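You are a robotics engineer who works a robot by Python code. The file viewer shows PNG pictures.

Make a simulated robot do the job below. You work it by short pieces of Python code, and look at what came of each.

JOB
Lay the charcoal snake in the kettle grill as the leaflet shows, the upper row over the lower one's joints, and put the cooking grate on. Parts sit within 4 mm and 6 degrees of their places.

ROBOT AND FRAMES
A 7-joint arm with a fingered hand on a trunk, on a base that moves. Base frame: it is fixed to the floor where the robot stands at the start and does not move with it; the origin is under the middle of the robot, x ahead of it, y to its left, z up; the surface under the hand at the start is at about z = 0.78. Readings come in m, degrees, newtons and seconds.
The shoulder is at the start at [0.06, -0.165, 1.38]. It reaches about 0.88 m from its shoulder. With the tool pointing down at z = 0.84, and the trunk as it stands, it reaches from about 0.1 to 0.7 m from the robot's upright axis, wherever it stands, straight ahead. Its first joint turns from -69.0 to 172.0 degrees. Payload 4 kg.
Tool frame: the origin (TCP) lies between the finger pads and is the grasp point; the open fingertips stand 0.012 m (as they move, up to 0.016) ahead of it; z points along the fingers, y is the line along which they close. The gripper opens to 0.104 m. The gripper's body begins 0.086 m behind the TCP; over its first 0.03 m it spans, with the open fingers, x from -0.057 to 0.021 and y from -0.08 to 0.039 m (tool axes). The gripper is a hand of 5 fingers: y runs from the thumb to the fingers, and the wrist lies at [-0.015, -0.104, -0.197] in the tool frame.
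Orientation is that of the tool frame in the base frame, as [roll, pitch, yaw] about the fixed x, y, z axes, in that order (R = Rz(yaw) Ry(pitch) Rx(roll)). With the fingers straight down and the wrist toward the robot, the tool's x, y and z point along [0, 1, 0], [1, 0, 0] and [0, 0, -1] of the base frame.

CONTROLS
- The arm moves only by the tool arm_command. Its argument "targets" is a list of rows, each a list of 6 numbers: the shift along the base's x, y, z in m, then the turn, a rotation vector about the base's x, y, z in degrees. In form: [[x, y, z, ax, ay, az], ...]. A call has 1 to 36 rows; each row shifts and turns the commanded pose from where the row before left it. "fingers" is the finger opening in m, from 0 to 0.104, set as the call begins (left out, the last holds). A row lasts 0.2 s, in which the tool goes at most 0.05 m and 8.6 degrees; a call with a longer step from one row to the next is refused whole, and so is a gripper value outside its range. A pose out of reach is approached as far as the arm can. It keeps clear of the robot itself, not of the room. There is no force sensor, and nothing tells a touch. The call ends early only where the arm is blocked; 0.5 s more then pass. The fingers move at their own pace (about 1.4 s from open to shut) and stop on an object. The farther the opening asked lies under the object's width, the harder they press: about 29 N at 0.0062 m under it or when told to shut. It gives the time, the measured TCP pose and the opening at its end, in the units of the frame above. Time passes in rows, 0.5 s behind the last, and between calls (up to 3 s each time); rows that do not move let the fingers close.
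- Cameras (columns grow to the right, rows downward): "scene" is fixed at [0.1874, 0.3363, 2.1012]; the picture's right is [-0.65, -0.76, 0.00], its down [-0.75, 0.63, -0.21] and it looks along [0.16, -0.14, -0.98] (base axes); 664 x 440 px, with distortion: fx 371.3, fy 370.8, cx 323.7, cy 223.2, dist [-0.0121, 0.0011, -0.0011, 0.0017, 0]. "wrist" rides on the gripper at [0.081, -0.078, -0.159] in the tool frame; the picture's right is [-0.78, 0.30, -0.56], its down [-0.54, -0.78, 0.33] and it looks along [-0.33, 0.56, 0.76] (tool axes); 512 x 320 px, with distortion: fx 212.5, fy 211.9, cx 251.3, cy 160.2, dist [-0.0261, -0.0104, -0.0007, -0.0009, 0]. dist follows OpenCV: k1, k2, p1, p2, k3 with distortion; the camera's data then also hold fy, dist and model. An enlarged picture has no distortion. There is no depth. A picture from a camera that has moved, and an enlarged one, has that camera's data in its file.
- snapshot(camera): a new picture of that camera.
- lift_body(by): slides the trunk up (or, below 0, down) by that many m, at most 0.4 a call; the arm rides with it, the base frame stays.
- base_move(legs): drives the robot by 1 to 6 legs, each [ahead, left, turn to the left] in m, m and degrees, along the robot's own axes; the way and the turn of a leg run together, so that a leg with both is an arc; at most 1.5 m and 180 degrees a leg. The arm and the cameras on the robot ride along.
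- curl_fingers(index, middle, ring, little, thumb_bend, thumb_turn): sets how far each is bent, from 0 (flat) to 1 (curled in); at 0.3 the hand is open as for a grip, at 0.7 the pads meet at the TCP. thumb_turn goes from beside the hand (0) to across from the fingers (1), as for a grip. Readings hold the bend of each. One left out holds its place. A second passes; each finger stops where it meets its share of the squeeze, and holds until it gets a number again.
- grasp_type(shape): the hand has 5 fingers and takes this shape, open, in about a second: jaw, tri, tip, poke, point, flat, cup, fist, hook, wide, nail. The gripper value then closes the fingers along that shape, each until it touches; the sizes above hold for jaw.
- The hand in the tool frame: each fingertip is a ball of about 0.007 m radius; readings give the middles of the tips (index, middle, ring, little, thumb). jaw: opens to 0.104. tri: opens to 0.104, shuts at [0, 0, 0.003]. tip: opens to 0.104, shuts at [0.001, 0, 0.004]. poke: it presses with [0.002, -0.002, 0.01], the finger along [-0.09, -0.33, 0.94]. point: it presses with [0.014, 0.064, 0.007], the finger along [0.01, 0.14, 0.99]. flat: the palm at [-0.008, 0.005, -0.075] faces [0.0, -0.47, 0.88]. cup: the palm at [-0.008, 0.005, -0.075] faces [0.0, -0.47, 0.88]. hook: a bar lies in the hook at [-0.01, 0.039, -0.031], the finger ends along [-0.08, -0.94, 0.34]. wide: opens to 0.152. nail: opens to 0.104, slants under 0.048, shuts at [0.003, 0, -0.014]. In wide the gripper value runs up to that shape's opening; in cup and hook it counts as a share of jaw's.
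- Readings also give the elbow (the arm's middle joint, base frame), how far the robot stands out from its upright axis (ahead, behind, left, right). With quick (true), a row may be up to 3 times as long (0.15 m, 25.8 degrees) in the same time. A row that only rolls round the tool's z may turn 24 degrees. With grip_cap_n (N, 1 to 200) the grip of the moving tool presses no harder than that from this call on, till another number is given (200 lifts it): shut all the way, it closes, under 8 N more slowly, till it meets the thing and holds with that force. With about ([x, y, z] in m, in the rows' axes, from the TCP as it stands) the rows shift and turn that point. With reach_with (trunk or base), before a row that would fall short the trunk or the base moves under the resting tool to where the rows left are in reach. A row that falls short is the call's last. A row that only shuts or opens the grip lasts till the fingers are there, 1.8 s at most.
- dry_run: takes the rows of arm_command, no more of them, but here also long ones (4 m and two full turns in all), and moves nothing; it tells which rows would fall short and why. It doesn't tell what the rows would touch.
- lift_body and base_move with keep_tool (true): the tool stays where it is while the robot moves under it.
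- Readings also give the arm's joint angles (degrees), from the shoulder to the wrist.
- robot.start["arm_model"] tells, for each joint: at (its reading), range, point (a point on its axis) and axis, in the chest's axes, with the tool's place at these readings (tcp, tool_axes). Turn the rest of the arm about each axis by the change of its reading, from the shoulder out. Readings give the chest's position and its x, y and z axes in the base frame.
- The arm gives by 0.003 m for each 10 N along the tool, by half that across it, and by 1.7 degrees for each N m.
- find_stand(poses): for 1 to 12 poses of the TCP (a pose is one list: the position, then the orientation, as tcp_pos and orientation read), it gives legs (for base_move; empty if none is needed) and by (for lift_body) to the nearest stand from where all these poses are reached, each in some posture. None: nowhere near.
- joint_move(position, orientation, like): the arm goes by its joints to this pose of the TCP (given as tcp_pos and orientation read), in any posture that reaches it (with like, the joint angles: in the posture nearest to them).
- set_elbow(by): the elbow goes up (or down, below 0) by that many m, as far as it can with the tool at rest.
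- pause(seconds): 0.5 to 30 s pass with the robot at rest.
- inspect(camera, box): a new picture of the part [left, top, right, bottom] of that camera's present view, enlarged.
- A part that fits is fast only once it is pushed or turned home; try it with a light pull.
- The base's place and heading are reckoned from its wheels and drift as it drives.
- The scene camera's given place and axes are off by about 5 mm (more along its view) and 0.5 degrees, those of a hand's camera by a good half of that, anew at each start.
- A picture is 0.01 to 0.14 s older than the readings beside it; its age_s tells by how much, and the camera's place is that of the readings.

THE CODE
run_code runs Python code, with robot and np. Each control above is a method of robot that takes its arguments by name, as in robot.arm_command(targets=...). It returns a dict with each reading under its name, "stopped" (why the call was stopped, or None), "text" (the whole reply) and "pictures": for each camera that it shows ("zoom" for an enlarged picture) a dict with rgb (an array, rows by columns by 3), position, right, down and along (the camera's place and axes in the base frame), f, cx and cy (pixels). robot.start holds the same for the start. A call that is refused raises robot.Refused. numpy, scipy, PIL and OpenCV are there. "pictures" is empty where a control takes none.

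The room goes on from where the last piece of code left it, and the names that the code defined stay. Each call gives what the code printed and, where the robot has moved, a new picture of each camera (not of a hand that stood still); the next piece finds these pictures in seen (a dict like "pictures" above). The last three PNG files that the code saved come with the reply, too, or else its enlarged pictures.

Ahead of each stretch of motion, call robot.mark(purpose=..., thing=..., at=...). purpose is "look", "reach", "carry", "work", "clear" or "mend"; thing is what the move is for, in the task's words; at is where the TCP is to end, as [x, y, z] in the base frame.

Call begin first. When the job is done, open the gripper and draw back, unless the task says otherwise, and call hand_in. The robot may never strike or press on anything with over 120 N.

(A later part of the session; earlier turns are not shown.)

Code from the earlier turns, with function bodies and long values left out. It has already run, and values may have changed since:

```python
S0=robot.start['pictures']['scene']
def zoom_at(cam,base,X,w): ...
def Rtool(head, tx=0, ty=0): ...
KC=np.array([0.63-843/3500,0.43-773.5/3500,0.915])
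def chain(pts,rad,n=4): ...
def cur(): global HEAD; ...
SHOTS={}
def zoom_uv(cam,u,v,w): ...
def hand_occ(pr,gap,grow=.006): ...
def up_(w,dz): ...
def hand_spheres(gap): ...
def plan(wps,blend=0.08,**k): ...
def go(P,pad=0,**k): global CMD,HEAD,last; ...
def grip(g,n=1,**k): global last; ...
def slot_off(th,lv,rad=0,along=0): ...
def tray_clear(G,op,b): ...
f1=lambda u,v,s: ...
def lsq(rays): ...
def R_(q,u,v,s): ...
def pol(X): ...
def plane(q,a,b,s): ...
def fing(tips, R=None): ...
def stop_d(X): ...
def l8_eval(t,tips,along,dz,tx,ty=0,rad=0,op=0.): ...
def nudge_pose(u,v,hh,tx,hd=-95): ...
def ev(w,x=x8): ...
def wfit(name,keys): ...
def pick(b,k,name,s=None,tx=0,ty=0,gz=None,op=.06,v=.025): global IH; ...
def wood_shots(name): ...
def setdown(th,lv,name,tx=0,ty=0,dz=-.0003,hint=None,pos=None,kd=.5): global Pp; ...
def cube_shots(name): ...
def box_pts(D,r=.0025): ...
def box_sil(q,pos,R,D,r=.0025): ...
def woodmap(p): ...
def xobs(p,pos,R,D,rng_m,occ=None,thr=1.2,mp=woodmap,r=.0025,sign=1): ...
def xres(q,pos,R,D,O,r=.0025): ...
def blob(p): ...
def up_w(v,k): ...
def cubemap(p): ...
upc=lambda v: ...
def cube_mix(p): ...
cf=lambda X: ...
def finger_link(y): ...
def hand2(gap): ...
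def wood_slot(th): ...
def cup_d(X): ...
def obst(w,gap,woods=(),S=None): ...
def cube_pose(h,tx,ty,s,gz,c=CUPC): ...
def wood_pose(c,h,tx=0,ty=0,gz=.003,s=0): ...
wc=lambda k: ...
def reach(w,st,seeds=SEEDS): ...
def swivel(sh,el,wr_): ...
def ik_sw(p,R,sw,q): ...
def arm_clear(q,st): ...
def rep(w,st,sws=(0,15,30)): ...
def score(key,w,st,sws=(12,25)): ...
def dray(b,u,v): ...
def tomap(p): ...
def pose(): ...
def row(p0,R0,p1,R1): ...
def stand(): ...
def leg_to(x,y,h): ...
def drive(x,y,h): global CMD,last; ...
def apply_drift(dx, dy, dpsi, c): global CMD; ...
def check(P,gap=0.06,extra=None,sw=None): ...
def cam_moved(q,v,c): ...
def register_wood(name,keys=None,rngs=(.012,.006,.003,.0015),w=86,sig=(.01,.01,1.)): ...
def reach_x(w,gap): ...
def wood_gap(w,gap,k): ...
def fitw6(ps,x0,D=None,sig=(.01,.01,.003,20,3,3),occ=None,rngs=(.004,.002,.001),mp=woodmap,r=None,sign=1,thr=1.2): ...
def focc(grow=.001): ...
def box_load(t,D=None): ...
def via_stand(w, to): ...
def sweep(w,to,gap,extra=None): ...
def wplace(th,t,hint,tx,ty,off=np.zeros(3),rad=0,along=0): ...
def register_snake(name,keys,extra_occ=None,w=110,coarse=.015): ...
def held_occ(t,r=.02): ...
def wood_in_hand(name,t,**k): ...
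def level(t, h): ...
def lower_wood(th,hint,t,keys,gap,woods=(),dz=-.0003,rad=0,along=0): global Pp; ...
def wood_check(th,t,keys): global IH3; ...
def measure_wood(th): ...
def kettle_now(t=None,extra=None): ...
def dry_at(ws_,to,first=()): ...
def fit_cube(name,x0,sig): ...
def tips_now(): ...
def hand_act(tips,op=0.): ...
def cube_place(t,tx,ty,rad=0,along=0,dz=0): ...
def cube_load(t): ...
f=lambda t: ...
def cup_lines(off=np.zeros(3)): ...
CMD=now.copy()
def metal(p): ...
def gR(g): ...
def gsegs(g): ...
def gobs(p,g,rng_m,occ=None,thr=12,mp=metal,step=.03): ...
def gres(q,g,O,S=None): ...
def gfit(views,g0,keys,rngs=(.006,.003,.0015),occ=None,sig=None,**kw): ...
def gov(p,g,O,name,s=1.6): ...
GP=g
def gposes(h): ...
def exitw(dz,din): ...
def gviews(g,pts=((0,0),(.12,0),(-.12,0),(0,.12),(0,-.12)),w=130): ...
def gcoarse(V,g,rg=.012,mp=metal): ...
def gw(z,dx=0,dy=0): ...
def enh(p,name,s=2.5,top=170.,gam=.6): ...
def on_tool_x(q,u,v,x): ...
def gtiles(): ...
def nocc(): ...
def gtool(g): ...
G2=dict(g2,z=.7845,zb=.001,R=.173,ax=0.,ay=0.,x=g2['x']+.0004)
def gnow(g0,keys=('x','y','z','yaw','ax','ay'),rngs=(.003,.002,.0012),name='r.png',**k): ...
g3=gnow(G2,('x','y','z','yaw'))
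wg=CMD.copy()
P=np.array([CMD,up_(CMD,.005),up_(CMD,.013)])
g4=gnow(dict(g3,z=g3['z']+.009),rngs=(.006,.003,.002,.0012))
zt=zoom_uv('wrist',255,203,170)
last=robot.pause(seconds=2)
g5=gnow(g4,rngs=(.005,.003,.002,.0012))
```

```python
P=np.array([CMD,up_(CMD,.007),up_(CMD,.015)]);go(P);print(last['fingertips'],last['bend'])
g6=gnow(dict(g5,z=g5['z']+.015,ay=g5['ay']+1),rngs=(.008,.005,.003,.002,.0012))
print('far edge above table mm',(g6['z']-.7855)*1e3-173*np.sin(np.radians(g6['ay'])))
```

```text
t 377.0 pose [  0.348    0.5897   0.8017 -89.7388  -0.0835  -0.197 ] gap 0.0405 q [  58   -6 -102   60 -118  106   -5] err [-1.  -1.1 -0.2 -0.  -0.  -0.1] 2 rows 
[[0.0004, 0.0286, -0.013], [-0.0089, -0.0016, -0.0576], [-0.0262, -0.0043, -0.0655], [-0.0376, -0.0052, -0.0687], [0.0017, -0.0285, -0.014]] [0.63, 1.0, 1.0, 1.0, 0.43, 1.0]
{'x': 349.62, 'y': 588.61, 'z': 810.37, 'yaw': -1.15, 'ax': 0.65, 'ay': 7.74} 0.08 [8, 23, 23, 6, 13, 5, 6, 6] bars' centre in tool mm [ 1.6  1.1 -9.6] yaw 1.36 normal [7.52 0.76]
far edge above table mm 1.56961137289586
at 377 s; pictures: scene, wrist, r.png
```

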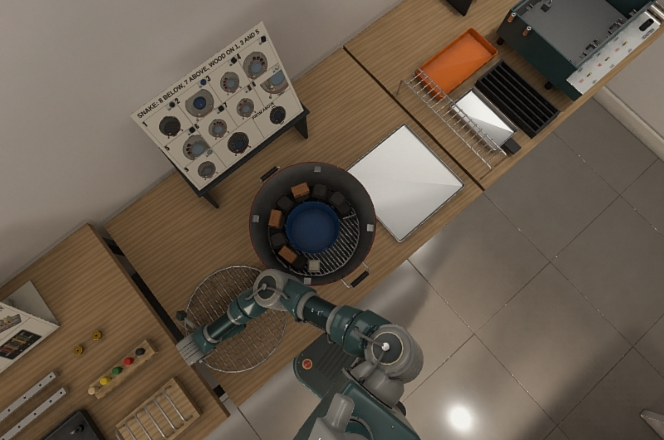

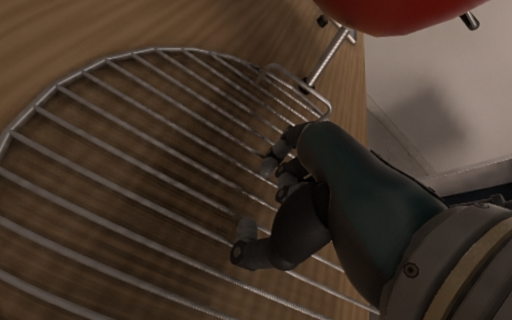

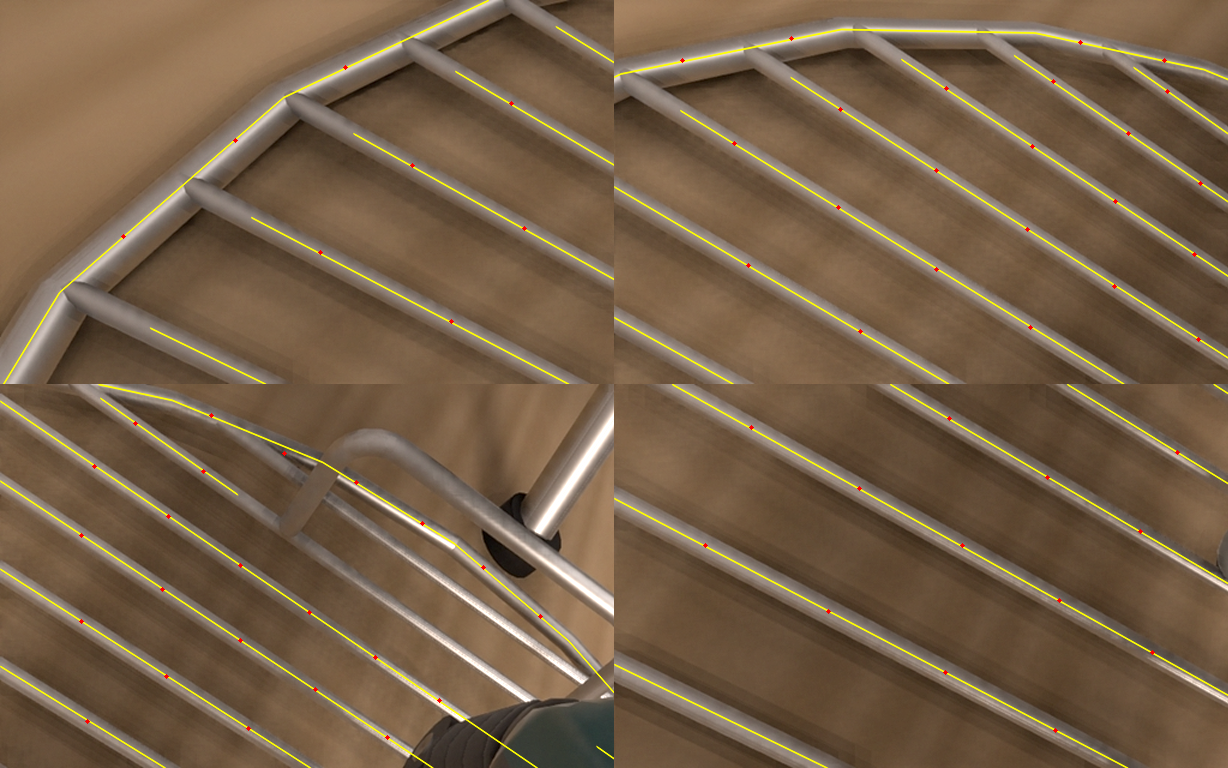

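```python
seen_=set()
for k,d in SHOTS.items():
    r=d['r']
    if r.get('shape')=='tri':
        f=r['fingertips'];key=(round(r['finger_gap'],3))
        if key in seen_: continue
        seen_.add(key);print(k,r['clock'],r['finger_gap'],np.round(np.array([f[0],f[1],f[4]])*1e3,1).tolist())
print(wg,CMD)
```

```text
s1 6.5 0.1018 [[8.4, 58.1, 3.0], [-8.9, 58.8, 3.9], [0.1, -60.0, 2.5]]
s2 8.8 0.0483 [[8.6, 30.6, 4.3], [-8.8, 30.6, 2.6], [-0.5, -32.1, 2.8]]
s3 10.5 0.0377 [[9.0, 26.5, 3.7], [-8.1, 26.9, 4.4], [-0.6, -28.6, 3.6]]
s4 14.5 0.0 [[8.1, 4.6, 2.8], [-8.9, 4.5, 4.2], [0.2, -7.3, 2.1]]
p1 36.0 0.0622 [[8.0, 39.2, 4.4], [-8.9, 39.0, 4.1], [0.1, -39.7, 3.1]]
g1 38.4 0.0446 [[7.7, 28.8, 4.2], [-8.8, 29.1, 4.0], [-0.3, -29.1, 3.4]]
h1 42.9 0.0417 [[8.5, 29.0, 4.3], [-8.8, 29.1, 4.0], [0.5, -29.5, 2.4]]
r1 45.3 0.0505 [[8.9, 32.2, 4.5], [-8.7, 31.7, 3.9], [0.5, -33.6, 2.9]]
p2 49.8 0.0503 [[8.9, 32.2, 4.5], [-8.7, 31.7, 3.9], [0.5, -33.6, 2.9]]
hL2 56.7 0.0403 [[8.8, 27.1, 3.6], [-9.1, 26.1, 4.4], [0.9, -31.3, 3.1]]
dL2 57.9 0.0406 [[8.8, 27.1, 3.6], [-9.1, 26.1, 4.4], [0.9, -31.3, 3.1]]
p3g 66.2 0.0427 [[8.9, 26.8, 4.4], [-8.9, 26.4, 3.7], [0.8, -32.1, 3.4]]
hL4 86.3 0.0391 [[9.3, 26.8, 3.5], [-9.0, 28.2, 4.7], [0.1, -30.0, 3.5]]
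hL5 100.8 0.0277 [[8.8, 22.0, 5.4], [-9.0, 22.0, 3.7], [0.5, -23.8, 3.4]]
f2 116.1 0.1027 [[8.5, 53.9, 3.4], [-9.4, 59.3, 3.7], [0.0, -60.3, 2.1]]
rk2 125.5 0.1011 [[8.6, 57.8, 3.1], [-9.4, 59.3, 3.7], [0.0, -60.3, 2.1]]
dL6 154.1 0.0438 [[9.1, 29.5, 3.9], [-8.8, 29.0, 3.3], [-0.6, -29.3, 3.4]]
pU3 221.6 0.0472 [[9.2, 31.6, 3.8], [-8.7, 31.0, 4.3], [-0.2, -31.8, 3.0]]
pU5 248.4 0.0487 [[7.8, 31.0, 2.0], [-8.7, 30.0, 4.1], [-0.8, -31.5, 2.3]]
rB2 289.8 0.0741 [[8.4, 46.3, 2.9], [-8.7, 44.3, 3.9], [0.1, -46.0, 3.5]]
w2g 293.6 0.0234 [[9.4, 18.0, 3.4], [-8.3, 18.8, 3.2], [0.1, -21.8, 2.9]]
hW5 298.9 0.0241 [[7.2, 17.6, 3.9], [-9.7, 18.6, 4.9], [1.7, -22.7, 2.6]]
rA0 306.3 0.0341 [[7.0, 25.2, 3.4], [-8.0, 25.3, 4.4], [0.0, -26.5, 3.1]]
w0b 307.6 0.0635 [[8.1, 39.6, 4.6], [-7.9, 38.3, 3.7], [-0.4, -39.9, 3.1]]
rT 318.8 0.055 [[7.8, 34.7, 3.4], [-9.1, 34.7, 4.0], [0.2, -36.1, 3.4]]
w1g 323.5 0.0252 [[8.4, 19.4, 3.9], [-9.2, 18.5, 3.6], [0.2, -21.5, 3.3]]
cb 338.2 0.0353 [[8.1, 25.3, 3.6], [-9.6, 25.2, 3.4], [0.0, -26.4, 3.5]]
hC 346.4 0.0293 [[8.5, 21.8, 3.9], [-9.9, 21.1, 2.7], [0.4, -19.8, 2.3]]
rCb 348.4 0.0311 [[9.2, 23.8, 4.0], [-8.1, 23.3, 5.1], [0.4, -21.3, 3.3]]
[  0.3489   0.591    0.7742 -89.7309  -0.0264  -0.0412] [  0.3488   0.5906   0.8019 -89.716   -0.0468  -0.0833]
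at 377 s; pictures: none, as the robot has not moved
```

```python
robot.mark(purpose='mend',thing='cooking grate',at=[float(wg[0]),float(wg[1]),.793])
P=plan([up_(wg,.0022)],v=.012,v0=.4,vend=.2);go(P);print(last['fingertips'])
g7=gnow(dict(g3,yaw=-1.1),rngs=(.004,.002,.0012))
```

```text
t 378.1 pose [  0.3491   0.5899   0.7773 -89.7298  -0.1141  -0.0825] gap 0.0403 q [  55   -8 -101   54 -122  103   -7] err [ 0.1 -1.1  0.9  0.  -0.1 -0. ] 4 rows 
[[0.0023, 0.0281, -0.0131], [-0.0089, -0.0016, -0.0576], [-0.0262, -0.0043, -0.0655], [-0.0376, -0.0052, -0.0687], [0.001, -0.0279, -0.0141]]
{'x': 350.73, 'y': 588.97, 'z': 786.31, 'yaw': 0.58, 'ax': -0.02, 'ay': 0.0} 0.05 [6, 16, 21, 5, 10, 4, 6, 7] bars' centre in tool mm [  1.6   1.  -10. ] yaw -0.31 normal [-0.08  0.1 ]
at 378 s; pictures: scene, wrist, r.png
```

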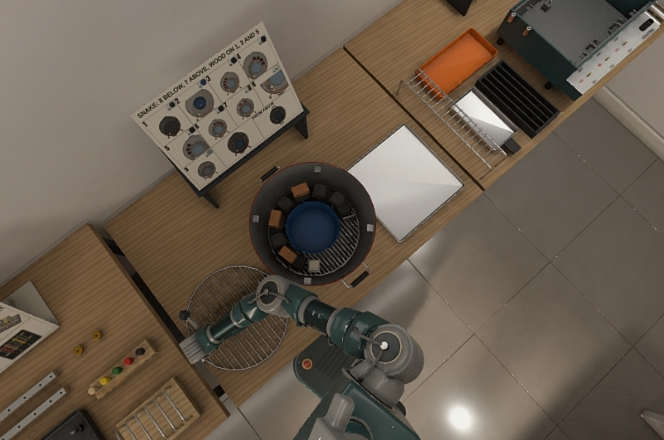

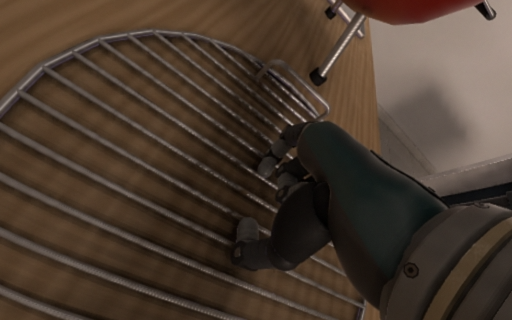

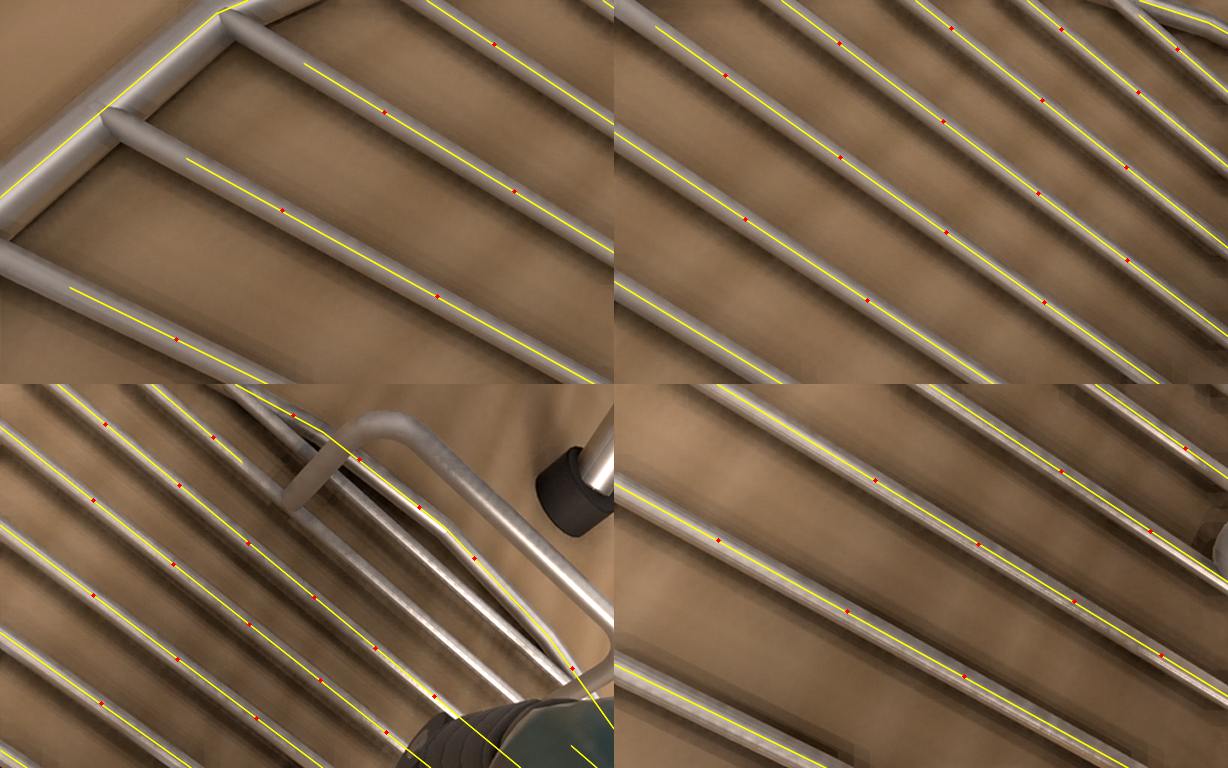

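```python
print('arm to kettle',arm_clear(np.array(last['joint angles']),stand()))
P=plan([up_(CMD,.034)],v=.02,v0=.3,vend=.4);P=np.vstack([P[:1],P]);go(P,fingers=.046)
last=robot.grasp_type(shape='tri');print(last['fingertips'])
G7=dict(g7,ax=0.,ay=0.);GC=np.array([G7['x'],G7['y'],0]);hg=-90+G7['yaw']
for tx in (1,-1): print(tx,(Rtool(hg,tx,0)@np.array([[0,32,3.95],[0,-33.3,3.0]]).T)[2])
```

```text
arm to kettle 0.021004885978516963
t 380.0 pose [  0.3489   0.5882   0.8109 -89.6769  -0.0156  -0.0087] gap 0.0444 q [  58   -5 -100   61 -120  108   -5] err [-0.  -2.6  0.4  0.1  0.   0. ] 4 rows 
[[0.0078, 0.0552, 0.0045], [-0.0091, 0.0545, 0.0033], [-0.0253, -0.0076, -0.055], [-0.0369, -0.0075, -0.0615], [0.001, -0.0594, 0.0018]]
1 [-4.5079 -2.4184]
-1 [-3.3909 -3.5807]
at 381 s; pictures: scene, wrist
```

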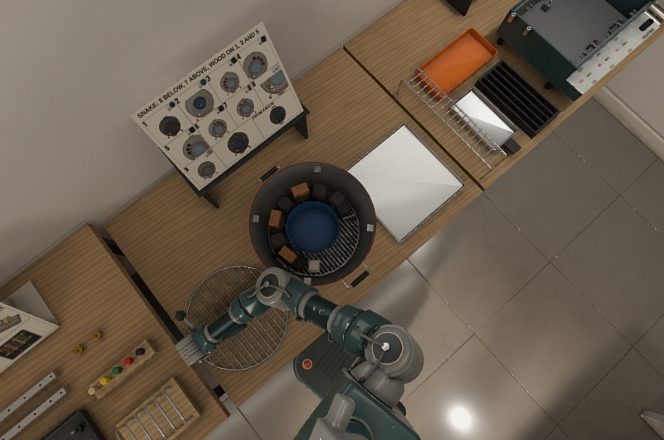

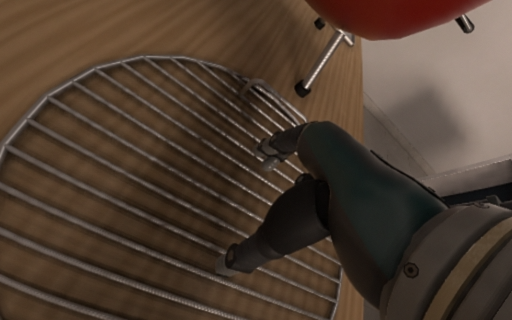

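```python
def nocc():
    return hand_occ(pose(),last['finger_gap']+.006,.005)
g8=gnow(G7,('x','y','z','yaw'));print(cur()-CMD,arm_clear(np.array(last['joint angles']),stand()))
zs=zoom_at('scene',S0,np.array([G7['x'],G7['y'],.785]),180)
gs,m,OO=gfit([zs],dict(G7,z=GP['z']),('x','y','yaw'),(.004,.002,.0015));print({k:round(float(gs[k]),4) for k in('x','y','yaw')},m,len(OO[0]))
```

```text
{'x': 351.13, 'y': 588.08, 'z': 786.47, 'yaw': 1.0} 0.06 [10, 25, 17, 7, 18, 7, 9, 8] bars' centre in tool mm [ 2.6  0.2 23.1] yaw -0.61 normal [-0.08  0.09]
[-0.0004 -0.002  -0.      0.1133 -0.0509 -0.0431] 0.023147197801559632
{'x': 0.3508, 'y': 0.5887, 'yaw': 0.8075} 0.07 110
at 381 s; pictures: r.png
```

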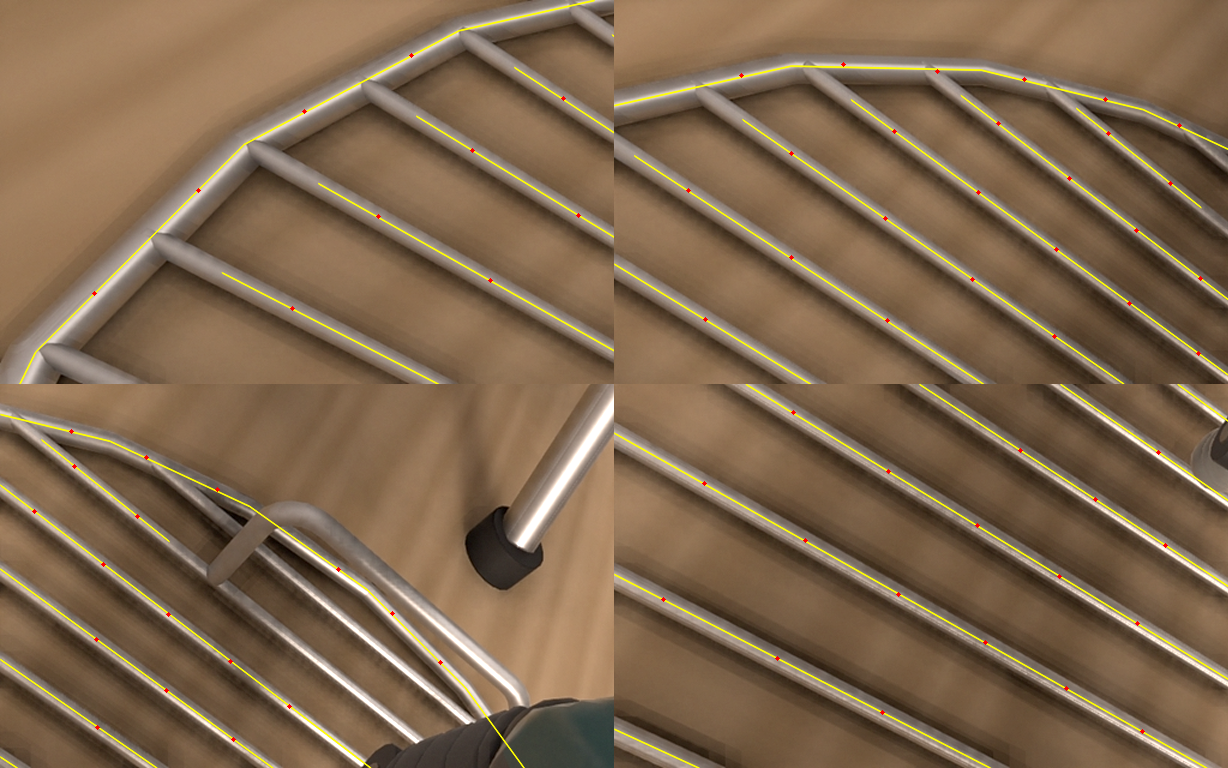

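```python
w1=CMD+[.0024,-.0003,-.003,.6,-.8,0];w2=up_(w1,-.017)
P=np.array([CMD+(w1-CMD)*t for t in (0,.33,.67,1)]+[up_(w1,-d) for d in (.006,.012,.0155,.017)])
go(P,fingers=.050);print(last['fingertips'],arm_clear(np.array(last['joint angles']),stand()))
g9=gnow(g8,('x','y','z','yaw'))
zt=zoom_uv('wrist',255,203,170);enh(zt,'b.png',2.5,100.)
```

```text
t 382.8 pose [  0.3509   0.5891   0.7928 -89.1745  -0.5184  -0.0203] gap 0.0498 q [  57   -7 -101   56 -120  105   -7] err [-0.5 -0.8  2.1 -0.1  0.3  0. ] 7 rows 
[[0.0085, 0.0318, 0.0042], [-0.0093, 0.0318, 0.0044], [-0.0248, -0.0067, -0.0557], [-0.0358, -0.0083, -0.0622], [-0.0001, -0.032, 0.0023]] 0.024298017762852744
{'x': 350.46, 'y': 588.62, 'z': 786.06, 'yaw': 0.88} 0.07 [8, 21, 19, 6, 15, 5, 8, 8] bars' centre in tool mm [-0.4  0.4  5.7] yaw -0.06 normal [-0.02  0.52]
at 383 s; pictures: scene, wrist, r.png, b.png
```

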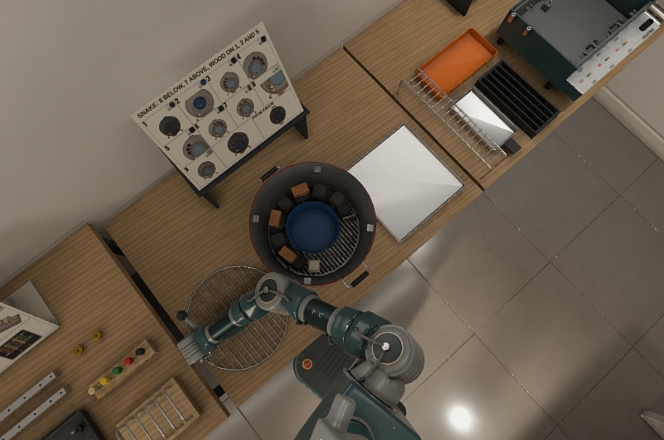

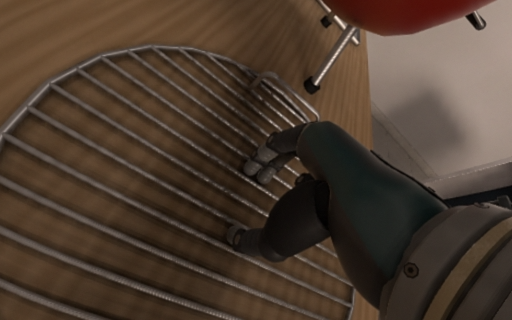

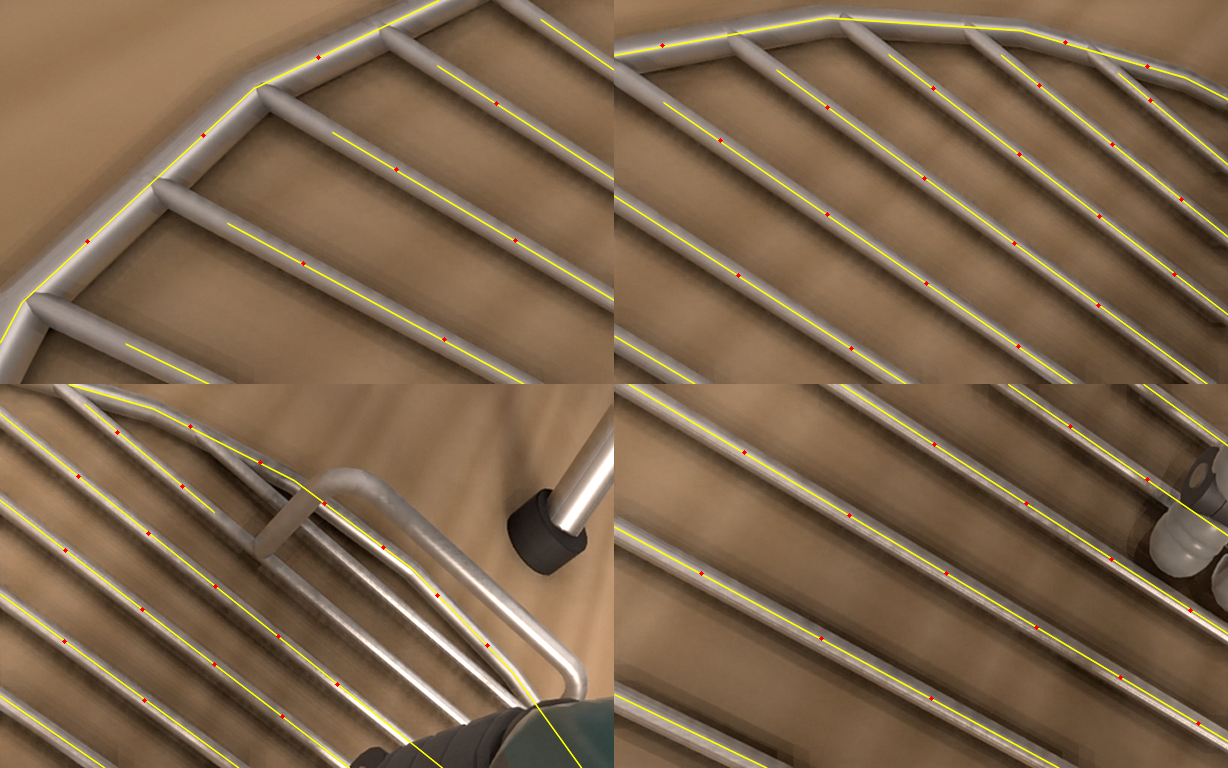

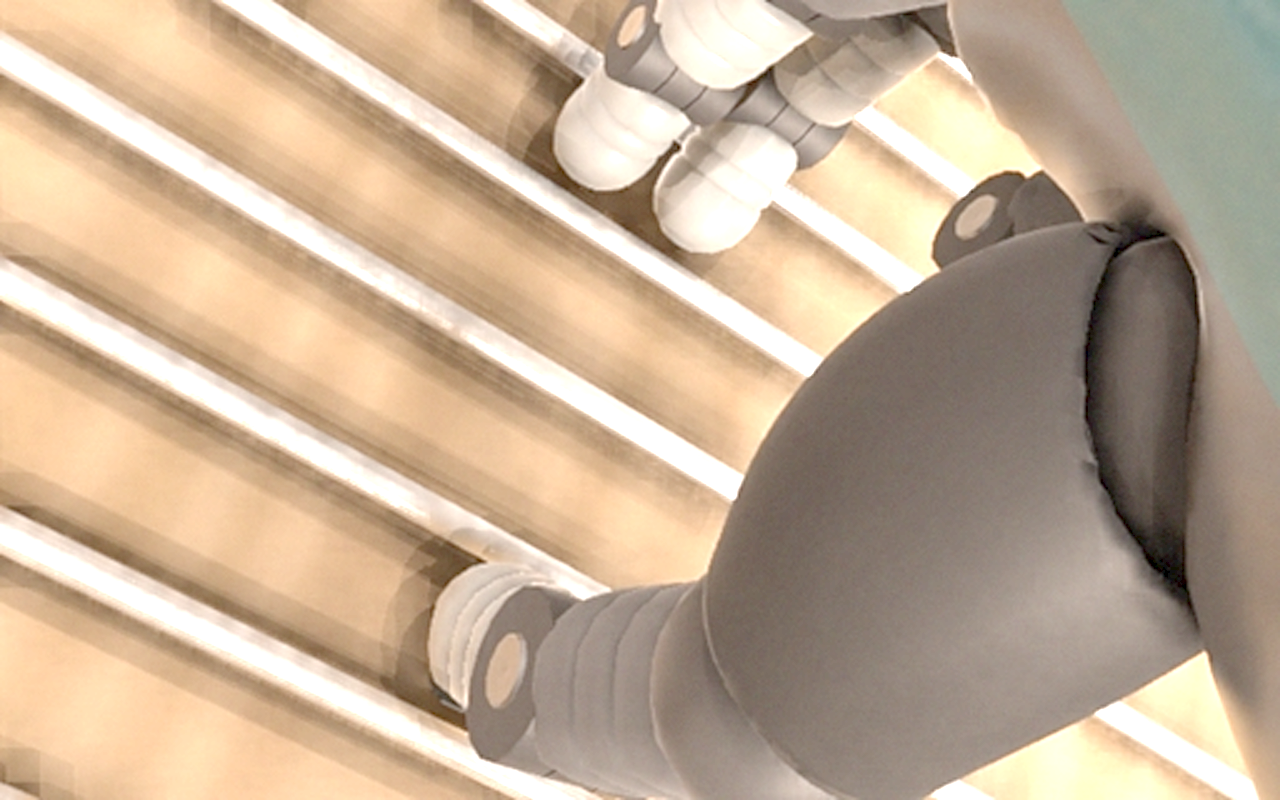

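```python
grip(0.,1,grip_cap_n=16);print(last['fingertips'])
g10=gnow(g9,('x','y','z','yaw'))
if .038<last['finger_gap']<.05:
    robot.mark(purpose='carry',thing='cooking grate',at=[float(KC[0]),float(KC[1]),1.032])
    wg2=CMD.copy();P=np.array([CMD,up_(CMD,.005),up_(CMD,.013),up_(CMD,.022)]);go(P);print(last['fingertips'])
    g11=gnow(dict(g10,z=g10['z']+.018),rngs=(.007,.004,.002,.0012))
    zt=zoom_uv('wrist',255,203,170);enh(zt,'b.png',2.5,100.)
```

```text
t 383.7 gap 0.0444 err [ 0.7 -0.4  1.  -0.1  0.3  0.1] tips [0.0093, 0.0291, 0.0037] [-0.0095, 0.0294, 0.0041] [-0.0002, -0.0311, 0.0024] 
[[0.0093, 0.0291, 0.0037], [-0.0095, 0.0294, 0.0041], [-0.0248, -0.0067, -0.0557], [-0.0358, -0.0083, -0.0622], [-0.0002, -0.0311, 0.0024]]
{'x': 351.04, 'y': 587.7, 'z': 785.39, 'yaw': 0.86} 0.07 [8, 21, 20, 5, 13, 6, 8, 7] bars' centre in tool mm [-1.   1.6  5.6] yaw -0.06 normal [0.05 0.47]
t 384.9 pose [  0.3506   0.5903   0.8123 -89.2088  -0.86    -0.0908] gap 0.0271 q [  58   -6 -100   60 -119  108   -6] err [-0.7  0.5 -0.7 -0.1 -0.1 -0.1] 3 rows 
[[0.0087, 0.0199, 0.0042], [-0.0087, 0.0204, 0.0042], [-0.0248, -0.0067, -0.0557], [-0.0374, -0.0079, -0.0615], [-0.0002, -0.0209, 0.0036]]
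{'x': 480.43, 'y': 591.49, 'z': 801.66, 'yaw': 0.95, 'ax': -6.21, 'ay': -3.88} 0.19 [0, 4, 7, 5, 0, 6, 10, 0] bars' centre in tool mm [129.8   0.4   9.5] yaw -0.31 normal [-3.87 -5.39]
at 386 s; pictures: scene, wrist, r.png, b.png
```

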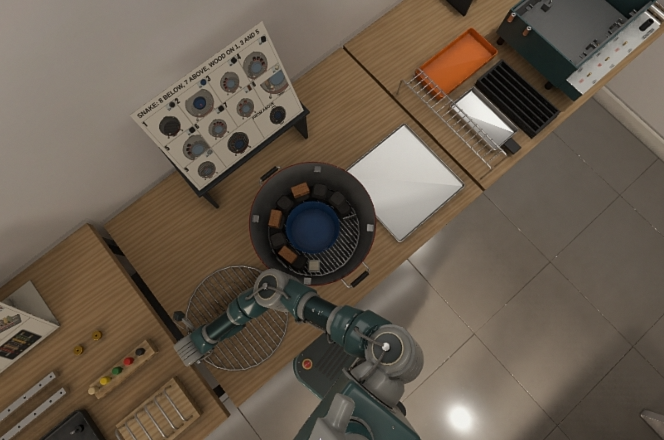

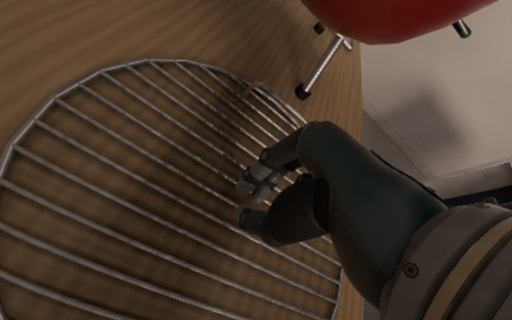

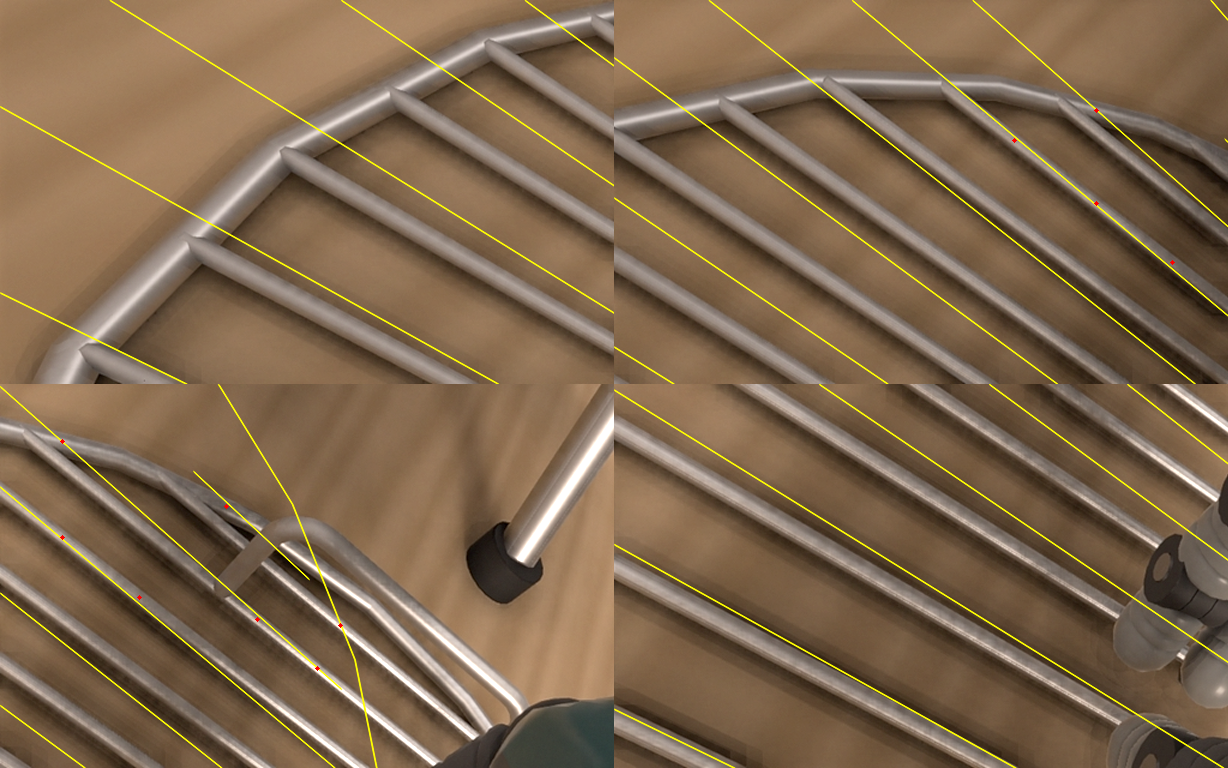

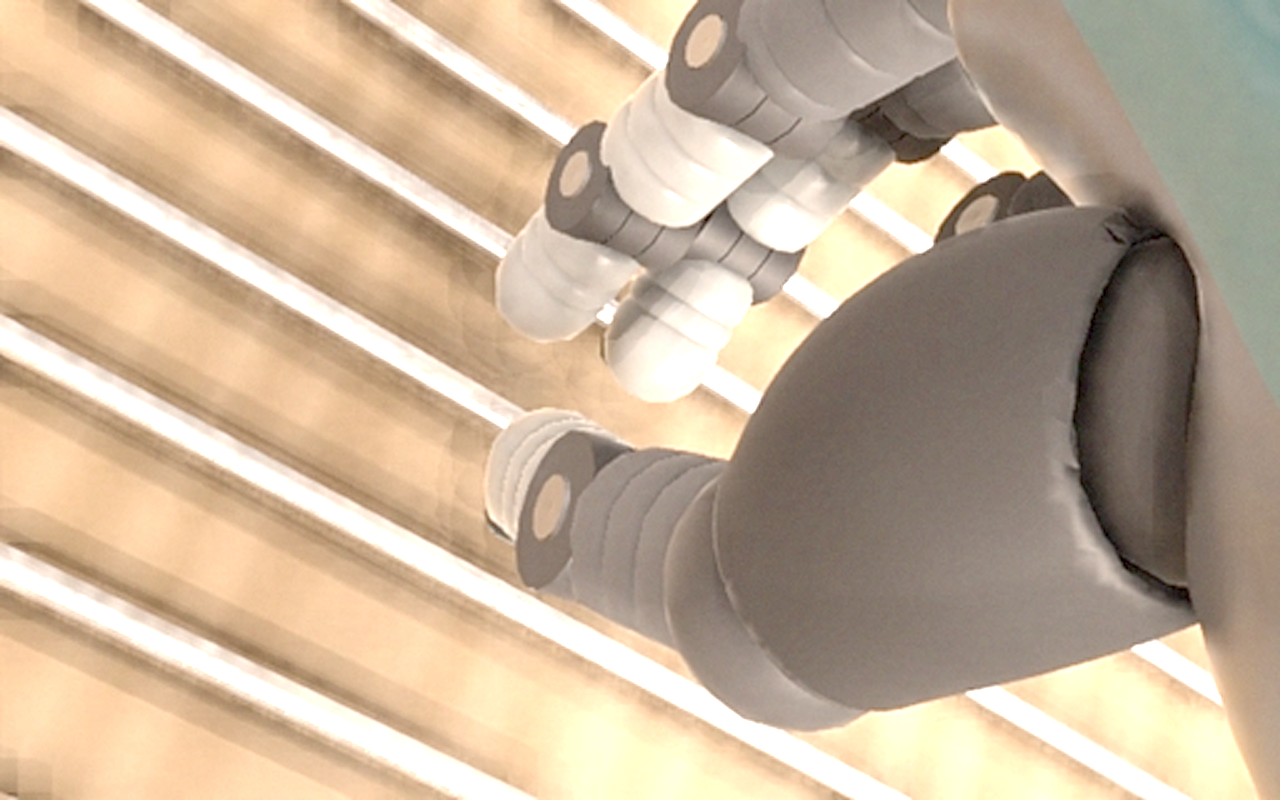

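```python
g12=gnow(g10,('x','y','z','yaw'),rngs=(.006,.003,.002,.0012));print(cur(),cur()-CMD)
zs=zoom_at('scene',S0,np.array([G7['x'],G7['y'],.785]),180)
gs,m,OO=gfit([zs],dict(G7,z=GP['z']),('x','y','yaw'),(.004,.002,.0015));print({k:round(float(gs[k]),4) for k in('x','y','yaw')},m,len(OO[0]))
```

```text
{'x': 350.27, 'y': 588.58, 'z': 786.55, 'yaw': 0.9} 0.06 [9, 24, 18, 7, 16, 7, 13, 11] bars' centre in tool mm [-0.3  1.3 24.8] yaw -0.10 normal [-0.09  0.86]
[  0.3506   0.5903   0.8123 -89.2088  -0.86    -0.0908] [-0.0005  0.0004 -0.0006 -0.0624 -0.0685 -0.0429]
{'x': 0.3508, 'y': 0.5891, 'yaw': 0.8073} 0.06 111
at 386 s; pictures: r.png
```

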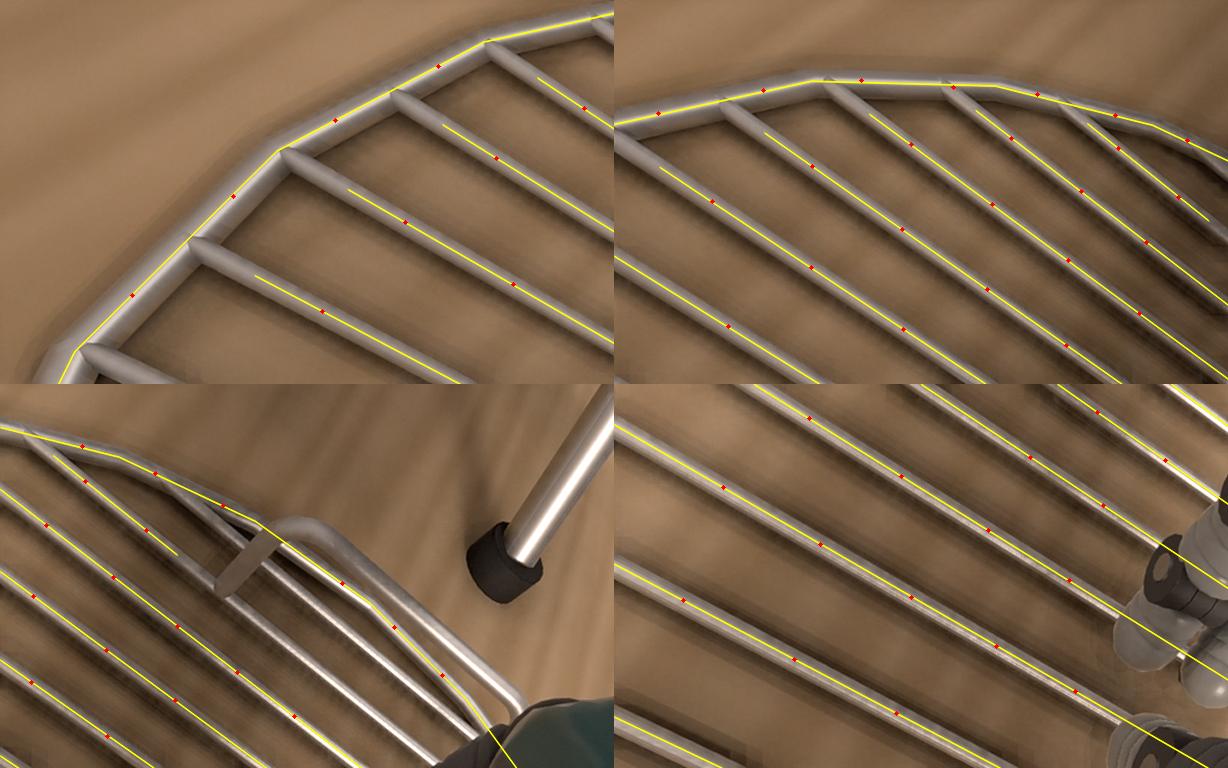

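```python
wn=wg+[.0006-.005,-.0018,0,.72,0,0]
robot.mark(purpose='mend',thing='cooking grate',at=[float(x) for x in wn[:3]])
last=robot.grasp_type(shape='nail')
w1=wn.copy();w1[2]=.804
P=np.array([CMD+(w1-CMD)*t for t in (0,.3,.65,1)]+[np.r_[wn[:2],z,wn[3:]] for z in (.794,.784,.778,wn[2])])
go(P,fingers=.047);print(last['fingertips'],arm_clear(np.array(last['joint angles']),stand()))
def nocc():
    p0,R0=pose();T=np.array(last['fingertips']);i,t=T[0],T[4]
    F=chain([i,i+[0,.013,-.008],i+[0,.02,-.032],[.008,.028,-.078]],[.008,.009,.011,.013],4)+chain([t,t+[0,-.022,-.011],t+[0,-.012,-.05],[0,-.03,-.1]],[.008,.011,.014,.024],5)+chain([T[1],T[1]+[0,.012,.012],T[1]+[0,.035,.012]],[.009,.011,.012],4)+chain([T[2],T[2]+[0,.015,0],T[2]+[0,.035,-.015]],[.009,.011,.012],4)
    S=np.r_[np.array(F),hand_spheres(.05)[28:-6]];S[:,:3]=S[:,:3]@R0.T+p0;S[:,3]+=.002;return S
g13=gnow(g12,('x','y','z','yaw'))
zt=zoom_uv('wrist',255,203,170);enh(zt,'b.png',2.5,100.)
```

```text
t 388.5 pose [  0.3448   0.5887   0.7746 -88.9589   0.1405   0.0727] gap 0.047 q [  55   -7 -101   55 -122  104   -7] err [ 0.3 -0.5  0.4  0.1  0.2  0.1] 7 rows 
[[0.0014, 0.0313, -0.0136], [-0.0098, -0.0036, -0.0472], [-0.0251, -0.0067, -0.0555], [-0.036, -0.0076, -0.0606], [-0.0003, -0.0312, -0.0147]] 0.016228644742689327
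{'x': 349.73, 'y': 589.13, 'z': 784.92, 'yaw': 0.88} 0.05 [7, 19, 20, 4, 12, 4, 7, 6] bars' centre in tool mm [  4.9  -0.4 -11.3] yaw 0.16 normal [ 0.07 -0.14]
at 389 s; pictures: scene, wrist, r.png, b.png
```

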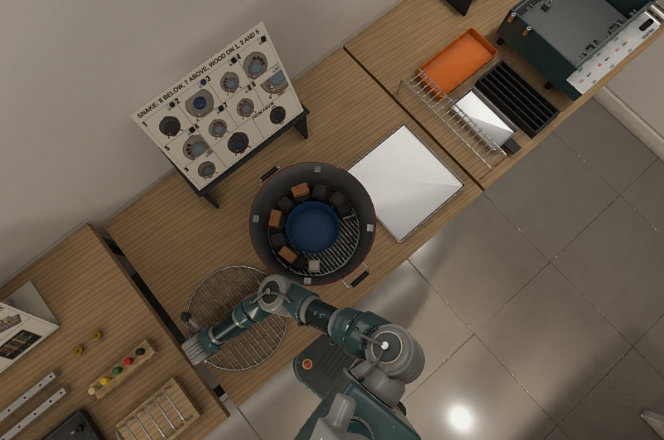

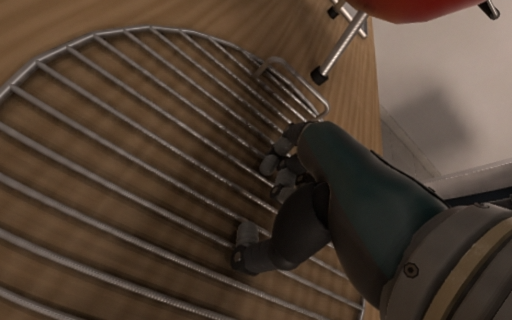

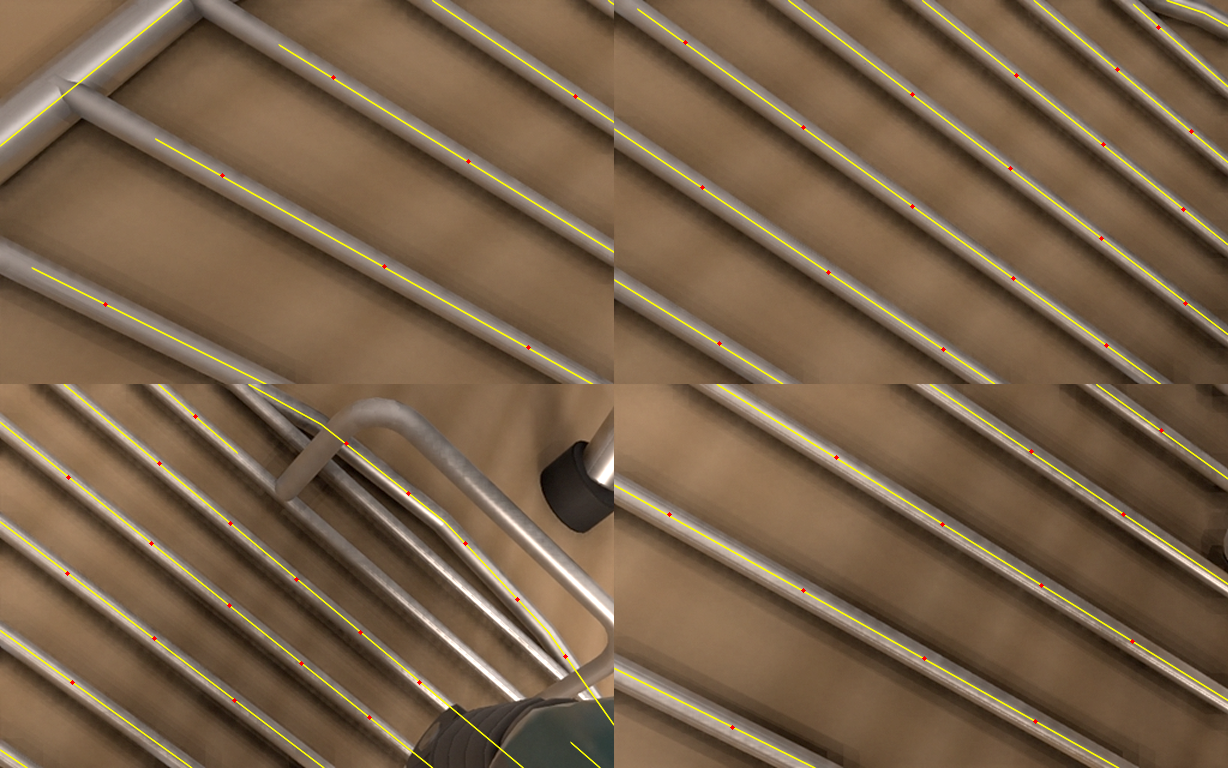

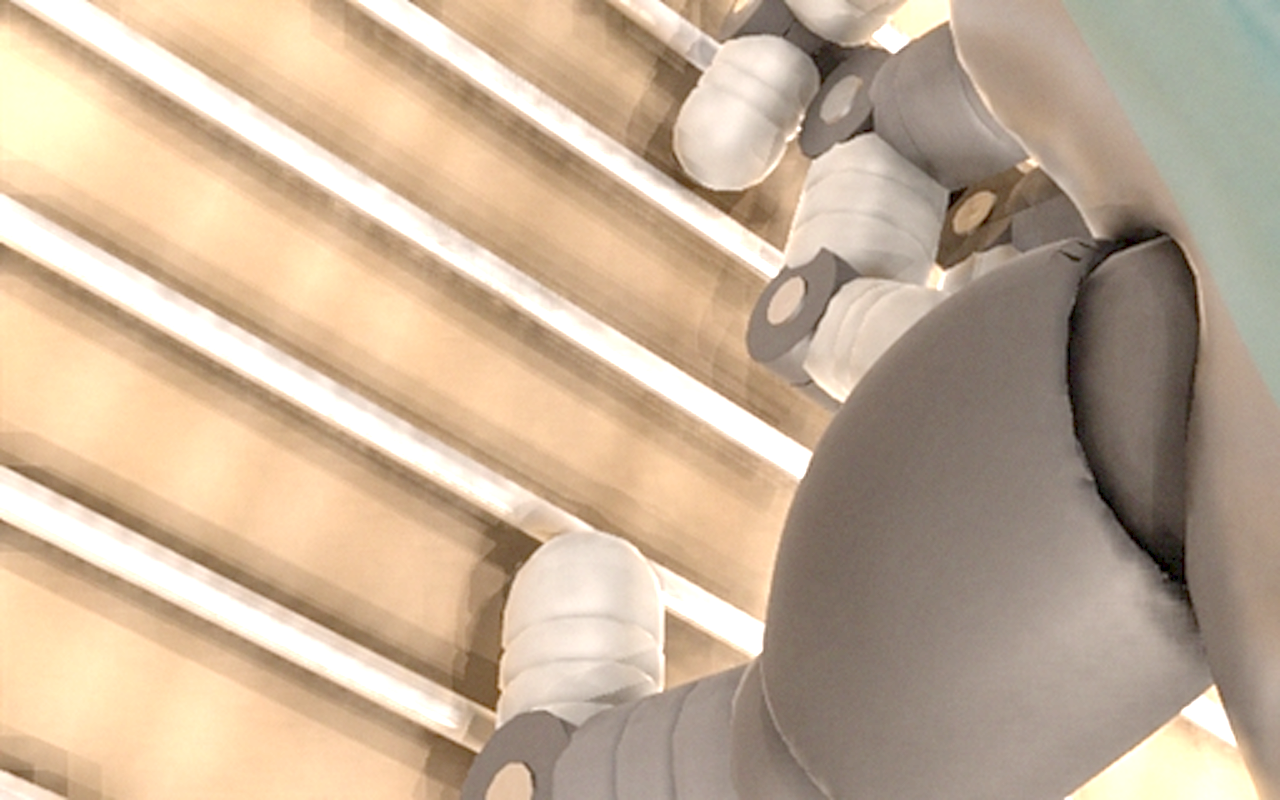

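```python
grip(0.,7,grip_cap_n=16);print(last['fingertips'],last['bend'])
g14=gnow(g13,('x','y','z','yaw'))
if .038<last['finger_gap']<.044:
    last=robot.curl_fingers(ring=.80);print(last['text'])
    g15=gnow(g14,('x','y','z','yaw'))
    zt=zoom_uv('wrist',265,203,170);enh(zt,'b.png',2.5,100.)
```

```text
t 390.5 gap 0.0418 err [-0.1  0.9  0.6  0.2  0.2  0.1] tips [0.0015, 0.0285, -0.0144] [-0.0095, -0.0051, -0.0512] [0.0007, -0.0287, -0.0152] 
[[0.0015, 0.0285, -0.0144], [-0.0095, -0.0051, -0.0512], [-0.0251, -0.0061, -0.0591], [-0.0356, -0.0073, -0.0649], [0.0007, -0.0287, -0.0152]] [0.63, 0.96, 0.97, 0.99, 0.42, 1.0]
{'x': 350.46, 'y': 588.93, 'z': 785.35, 'yaw': 0.95} 0.07 [7, 17, 21, 4, 12, 4, 8, 6] bars' centre in tool mm [  5.9   1.1 -11.5] yaw 0.23 normal [ 0.04 -0.23]
clock: 391.4
tcp_pos: [0.3443, 0.5858, 0.7744]
orientation: [-179.8, 0.0, 0.9]
finger_gap: 0.0417
shape: fingers
bend: [0.63, 0.96, 0.92, 0.99, 0.42, 1.0]
fingertips: [[0.0015, 0.0285, -0.0144], [-0.0095, -0.0051, -0.0512], [-0.0245, -0.0069, -0.0499], [-0.0356, -0.0073, -0.0649], [0.0007, -0.0287, -0.0152]]
joint angles: [54.9, -7.5, -101.0, 55.3, -122.2, 103.4, -7.3]
elbow: [0.2695, 0.4038, 1.1061]
trunk travel left (down, up): [-0.798, 0.112]
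robot x, y, heading: [-0.0724, 0.4346, 11.2]
stands out: [0.489, 0.24, 0.24, 0.24]
chest position: [-0.0698, 0.4381, 1.3021]
chest axes: [[0.981, 0.1938, -0.0018], [-0.1938, 0.981, 0.0004], [0.0018, 0.0, 1.0]]
{'x': 350.9, 'y': 588.85, 'z': 785.45, 'yaw': 0.95} 0.08 [6, 19, 19, 4, 12, 5, 7, 7] bars' centre in tool mm [  6.3   1.2 -11.6] yaw 0.24 normal [ 0.04 -0.25]
at 391 s; pictures: scene, wrist, r.png, b.png
```

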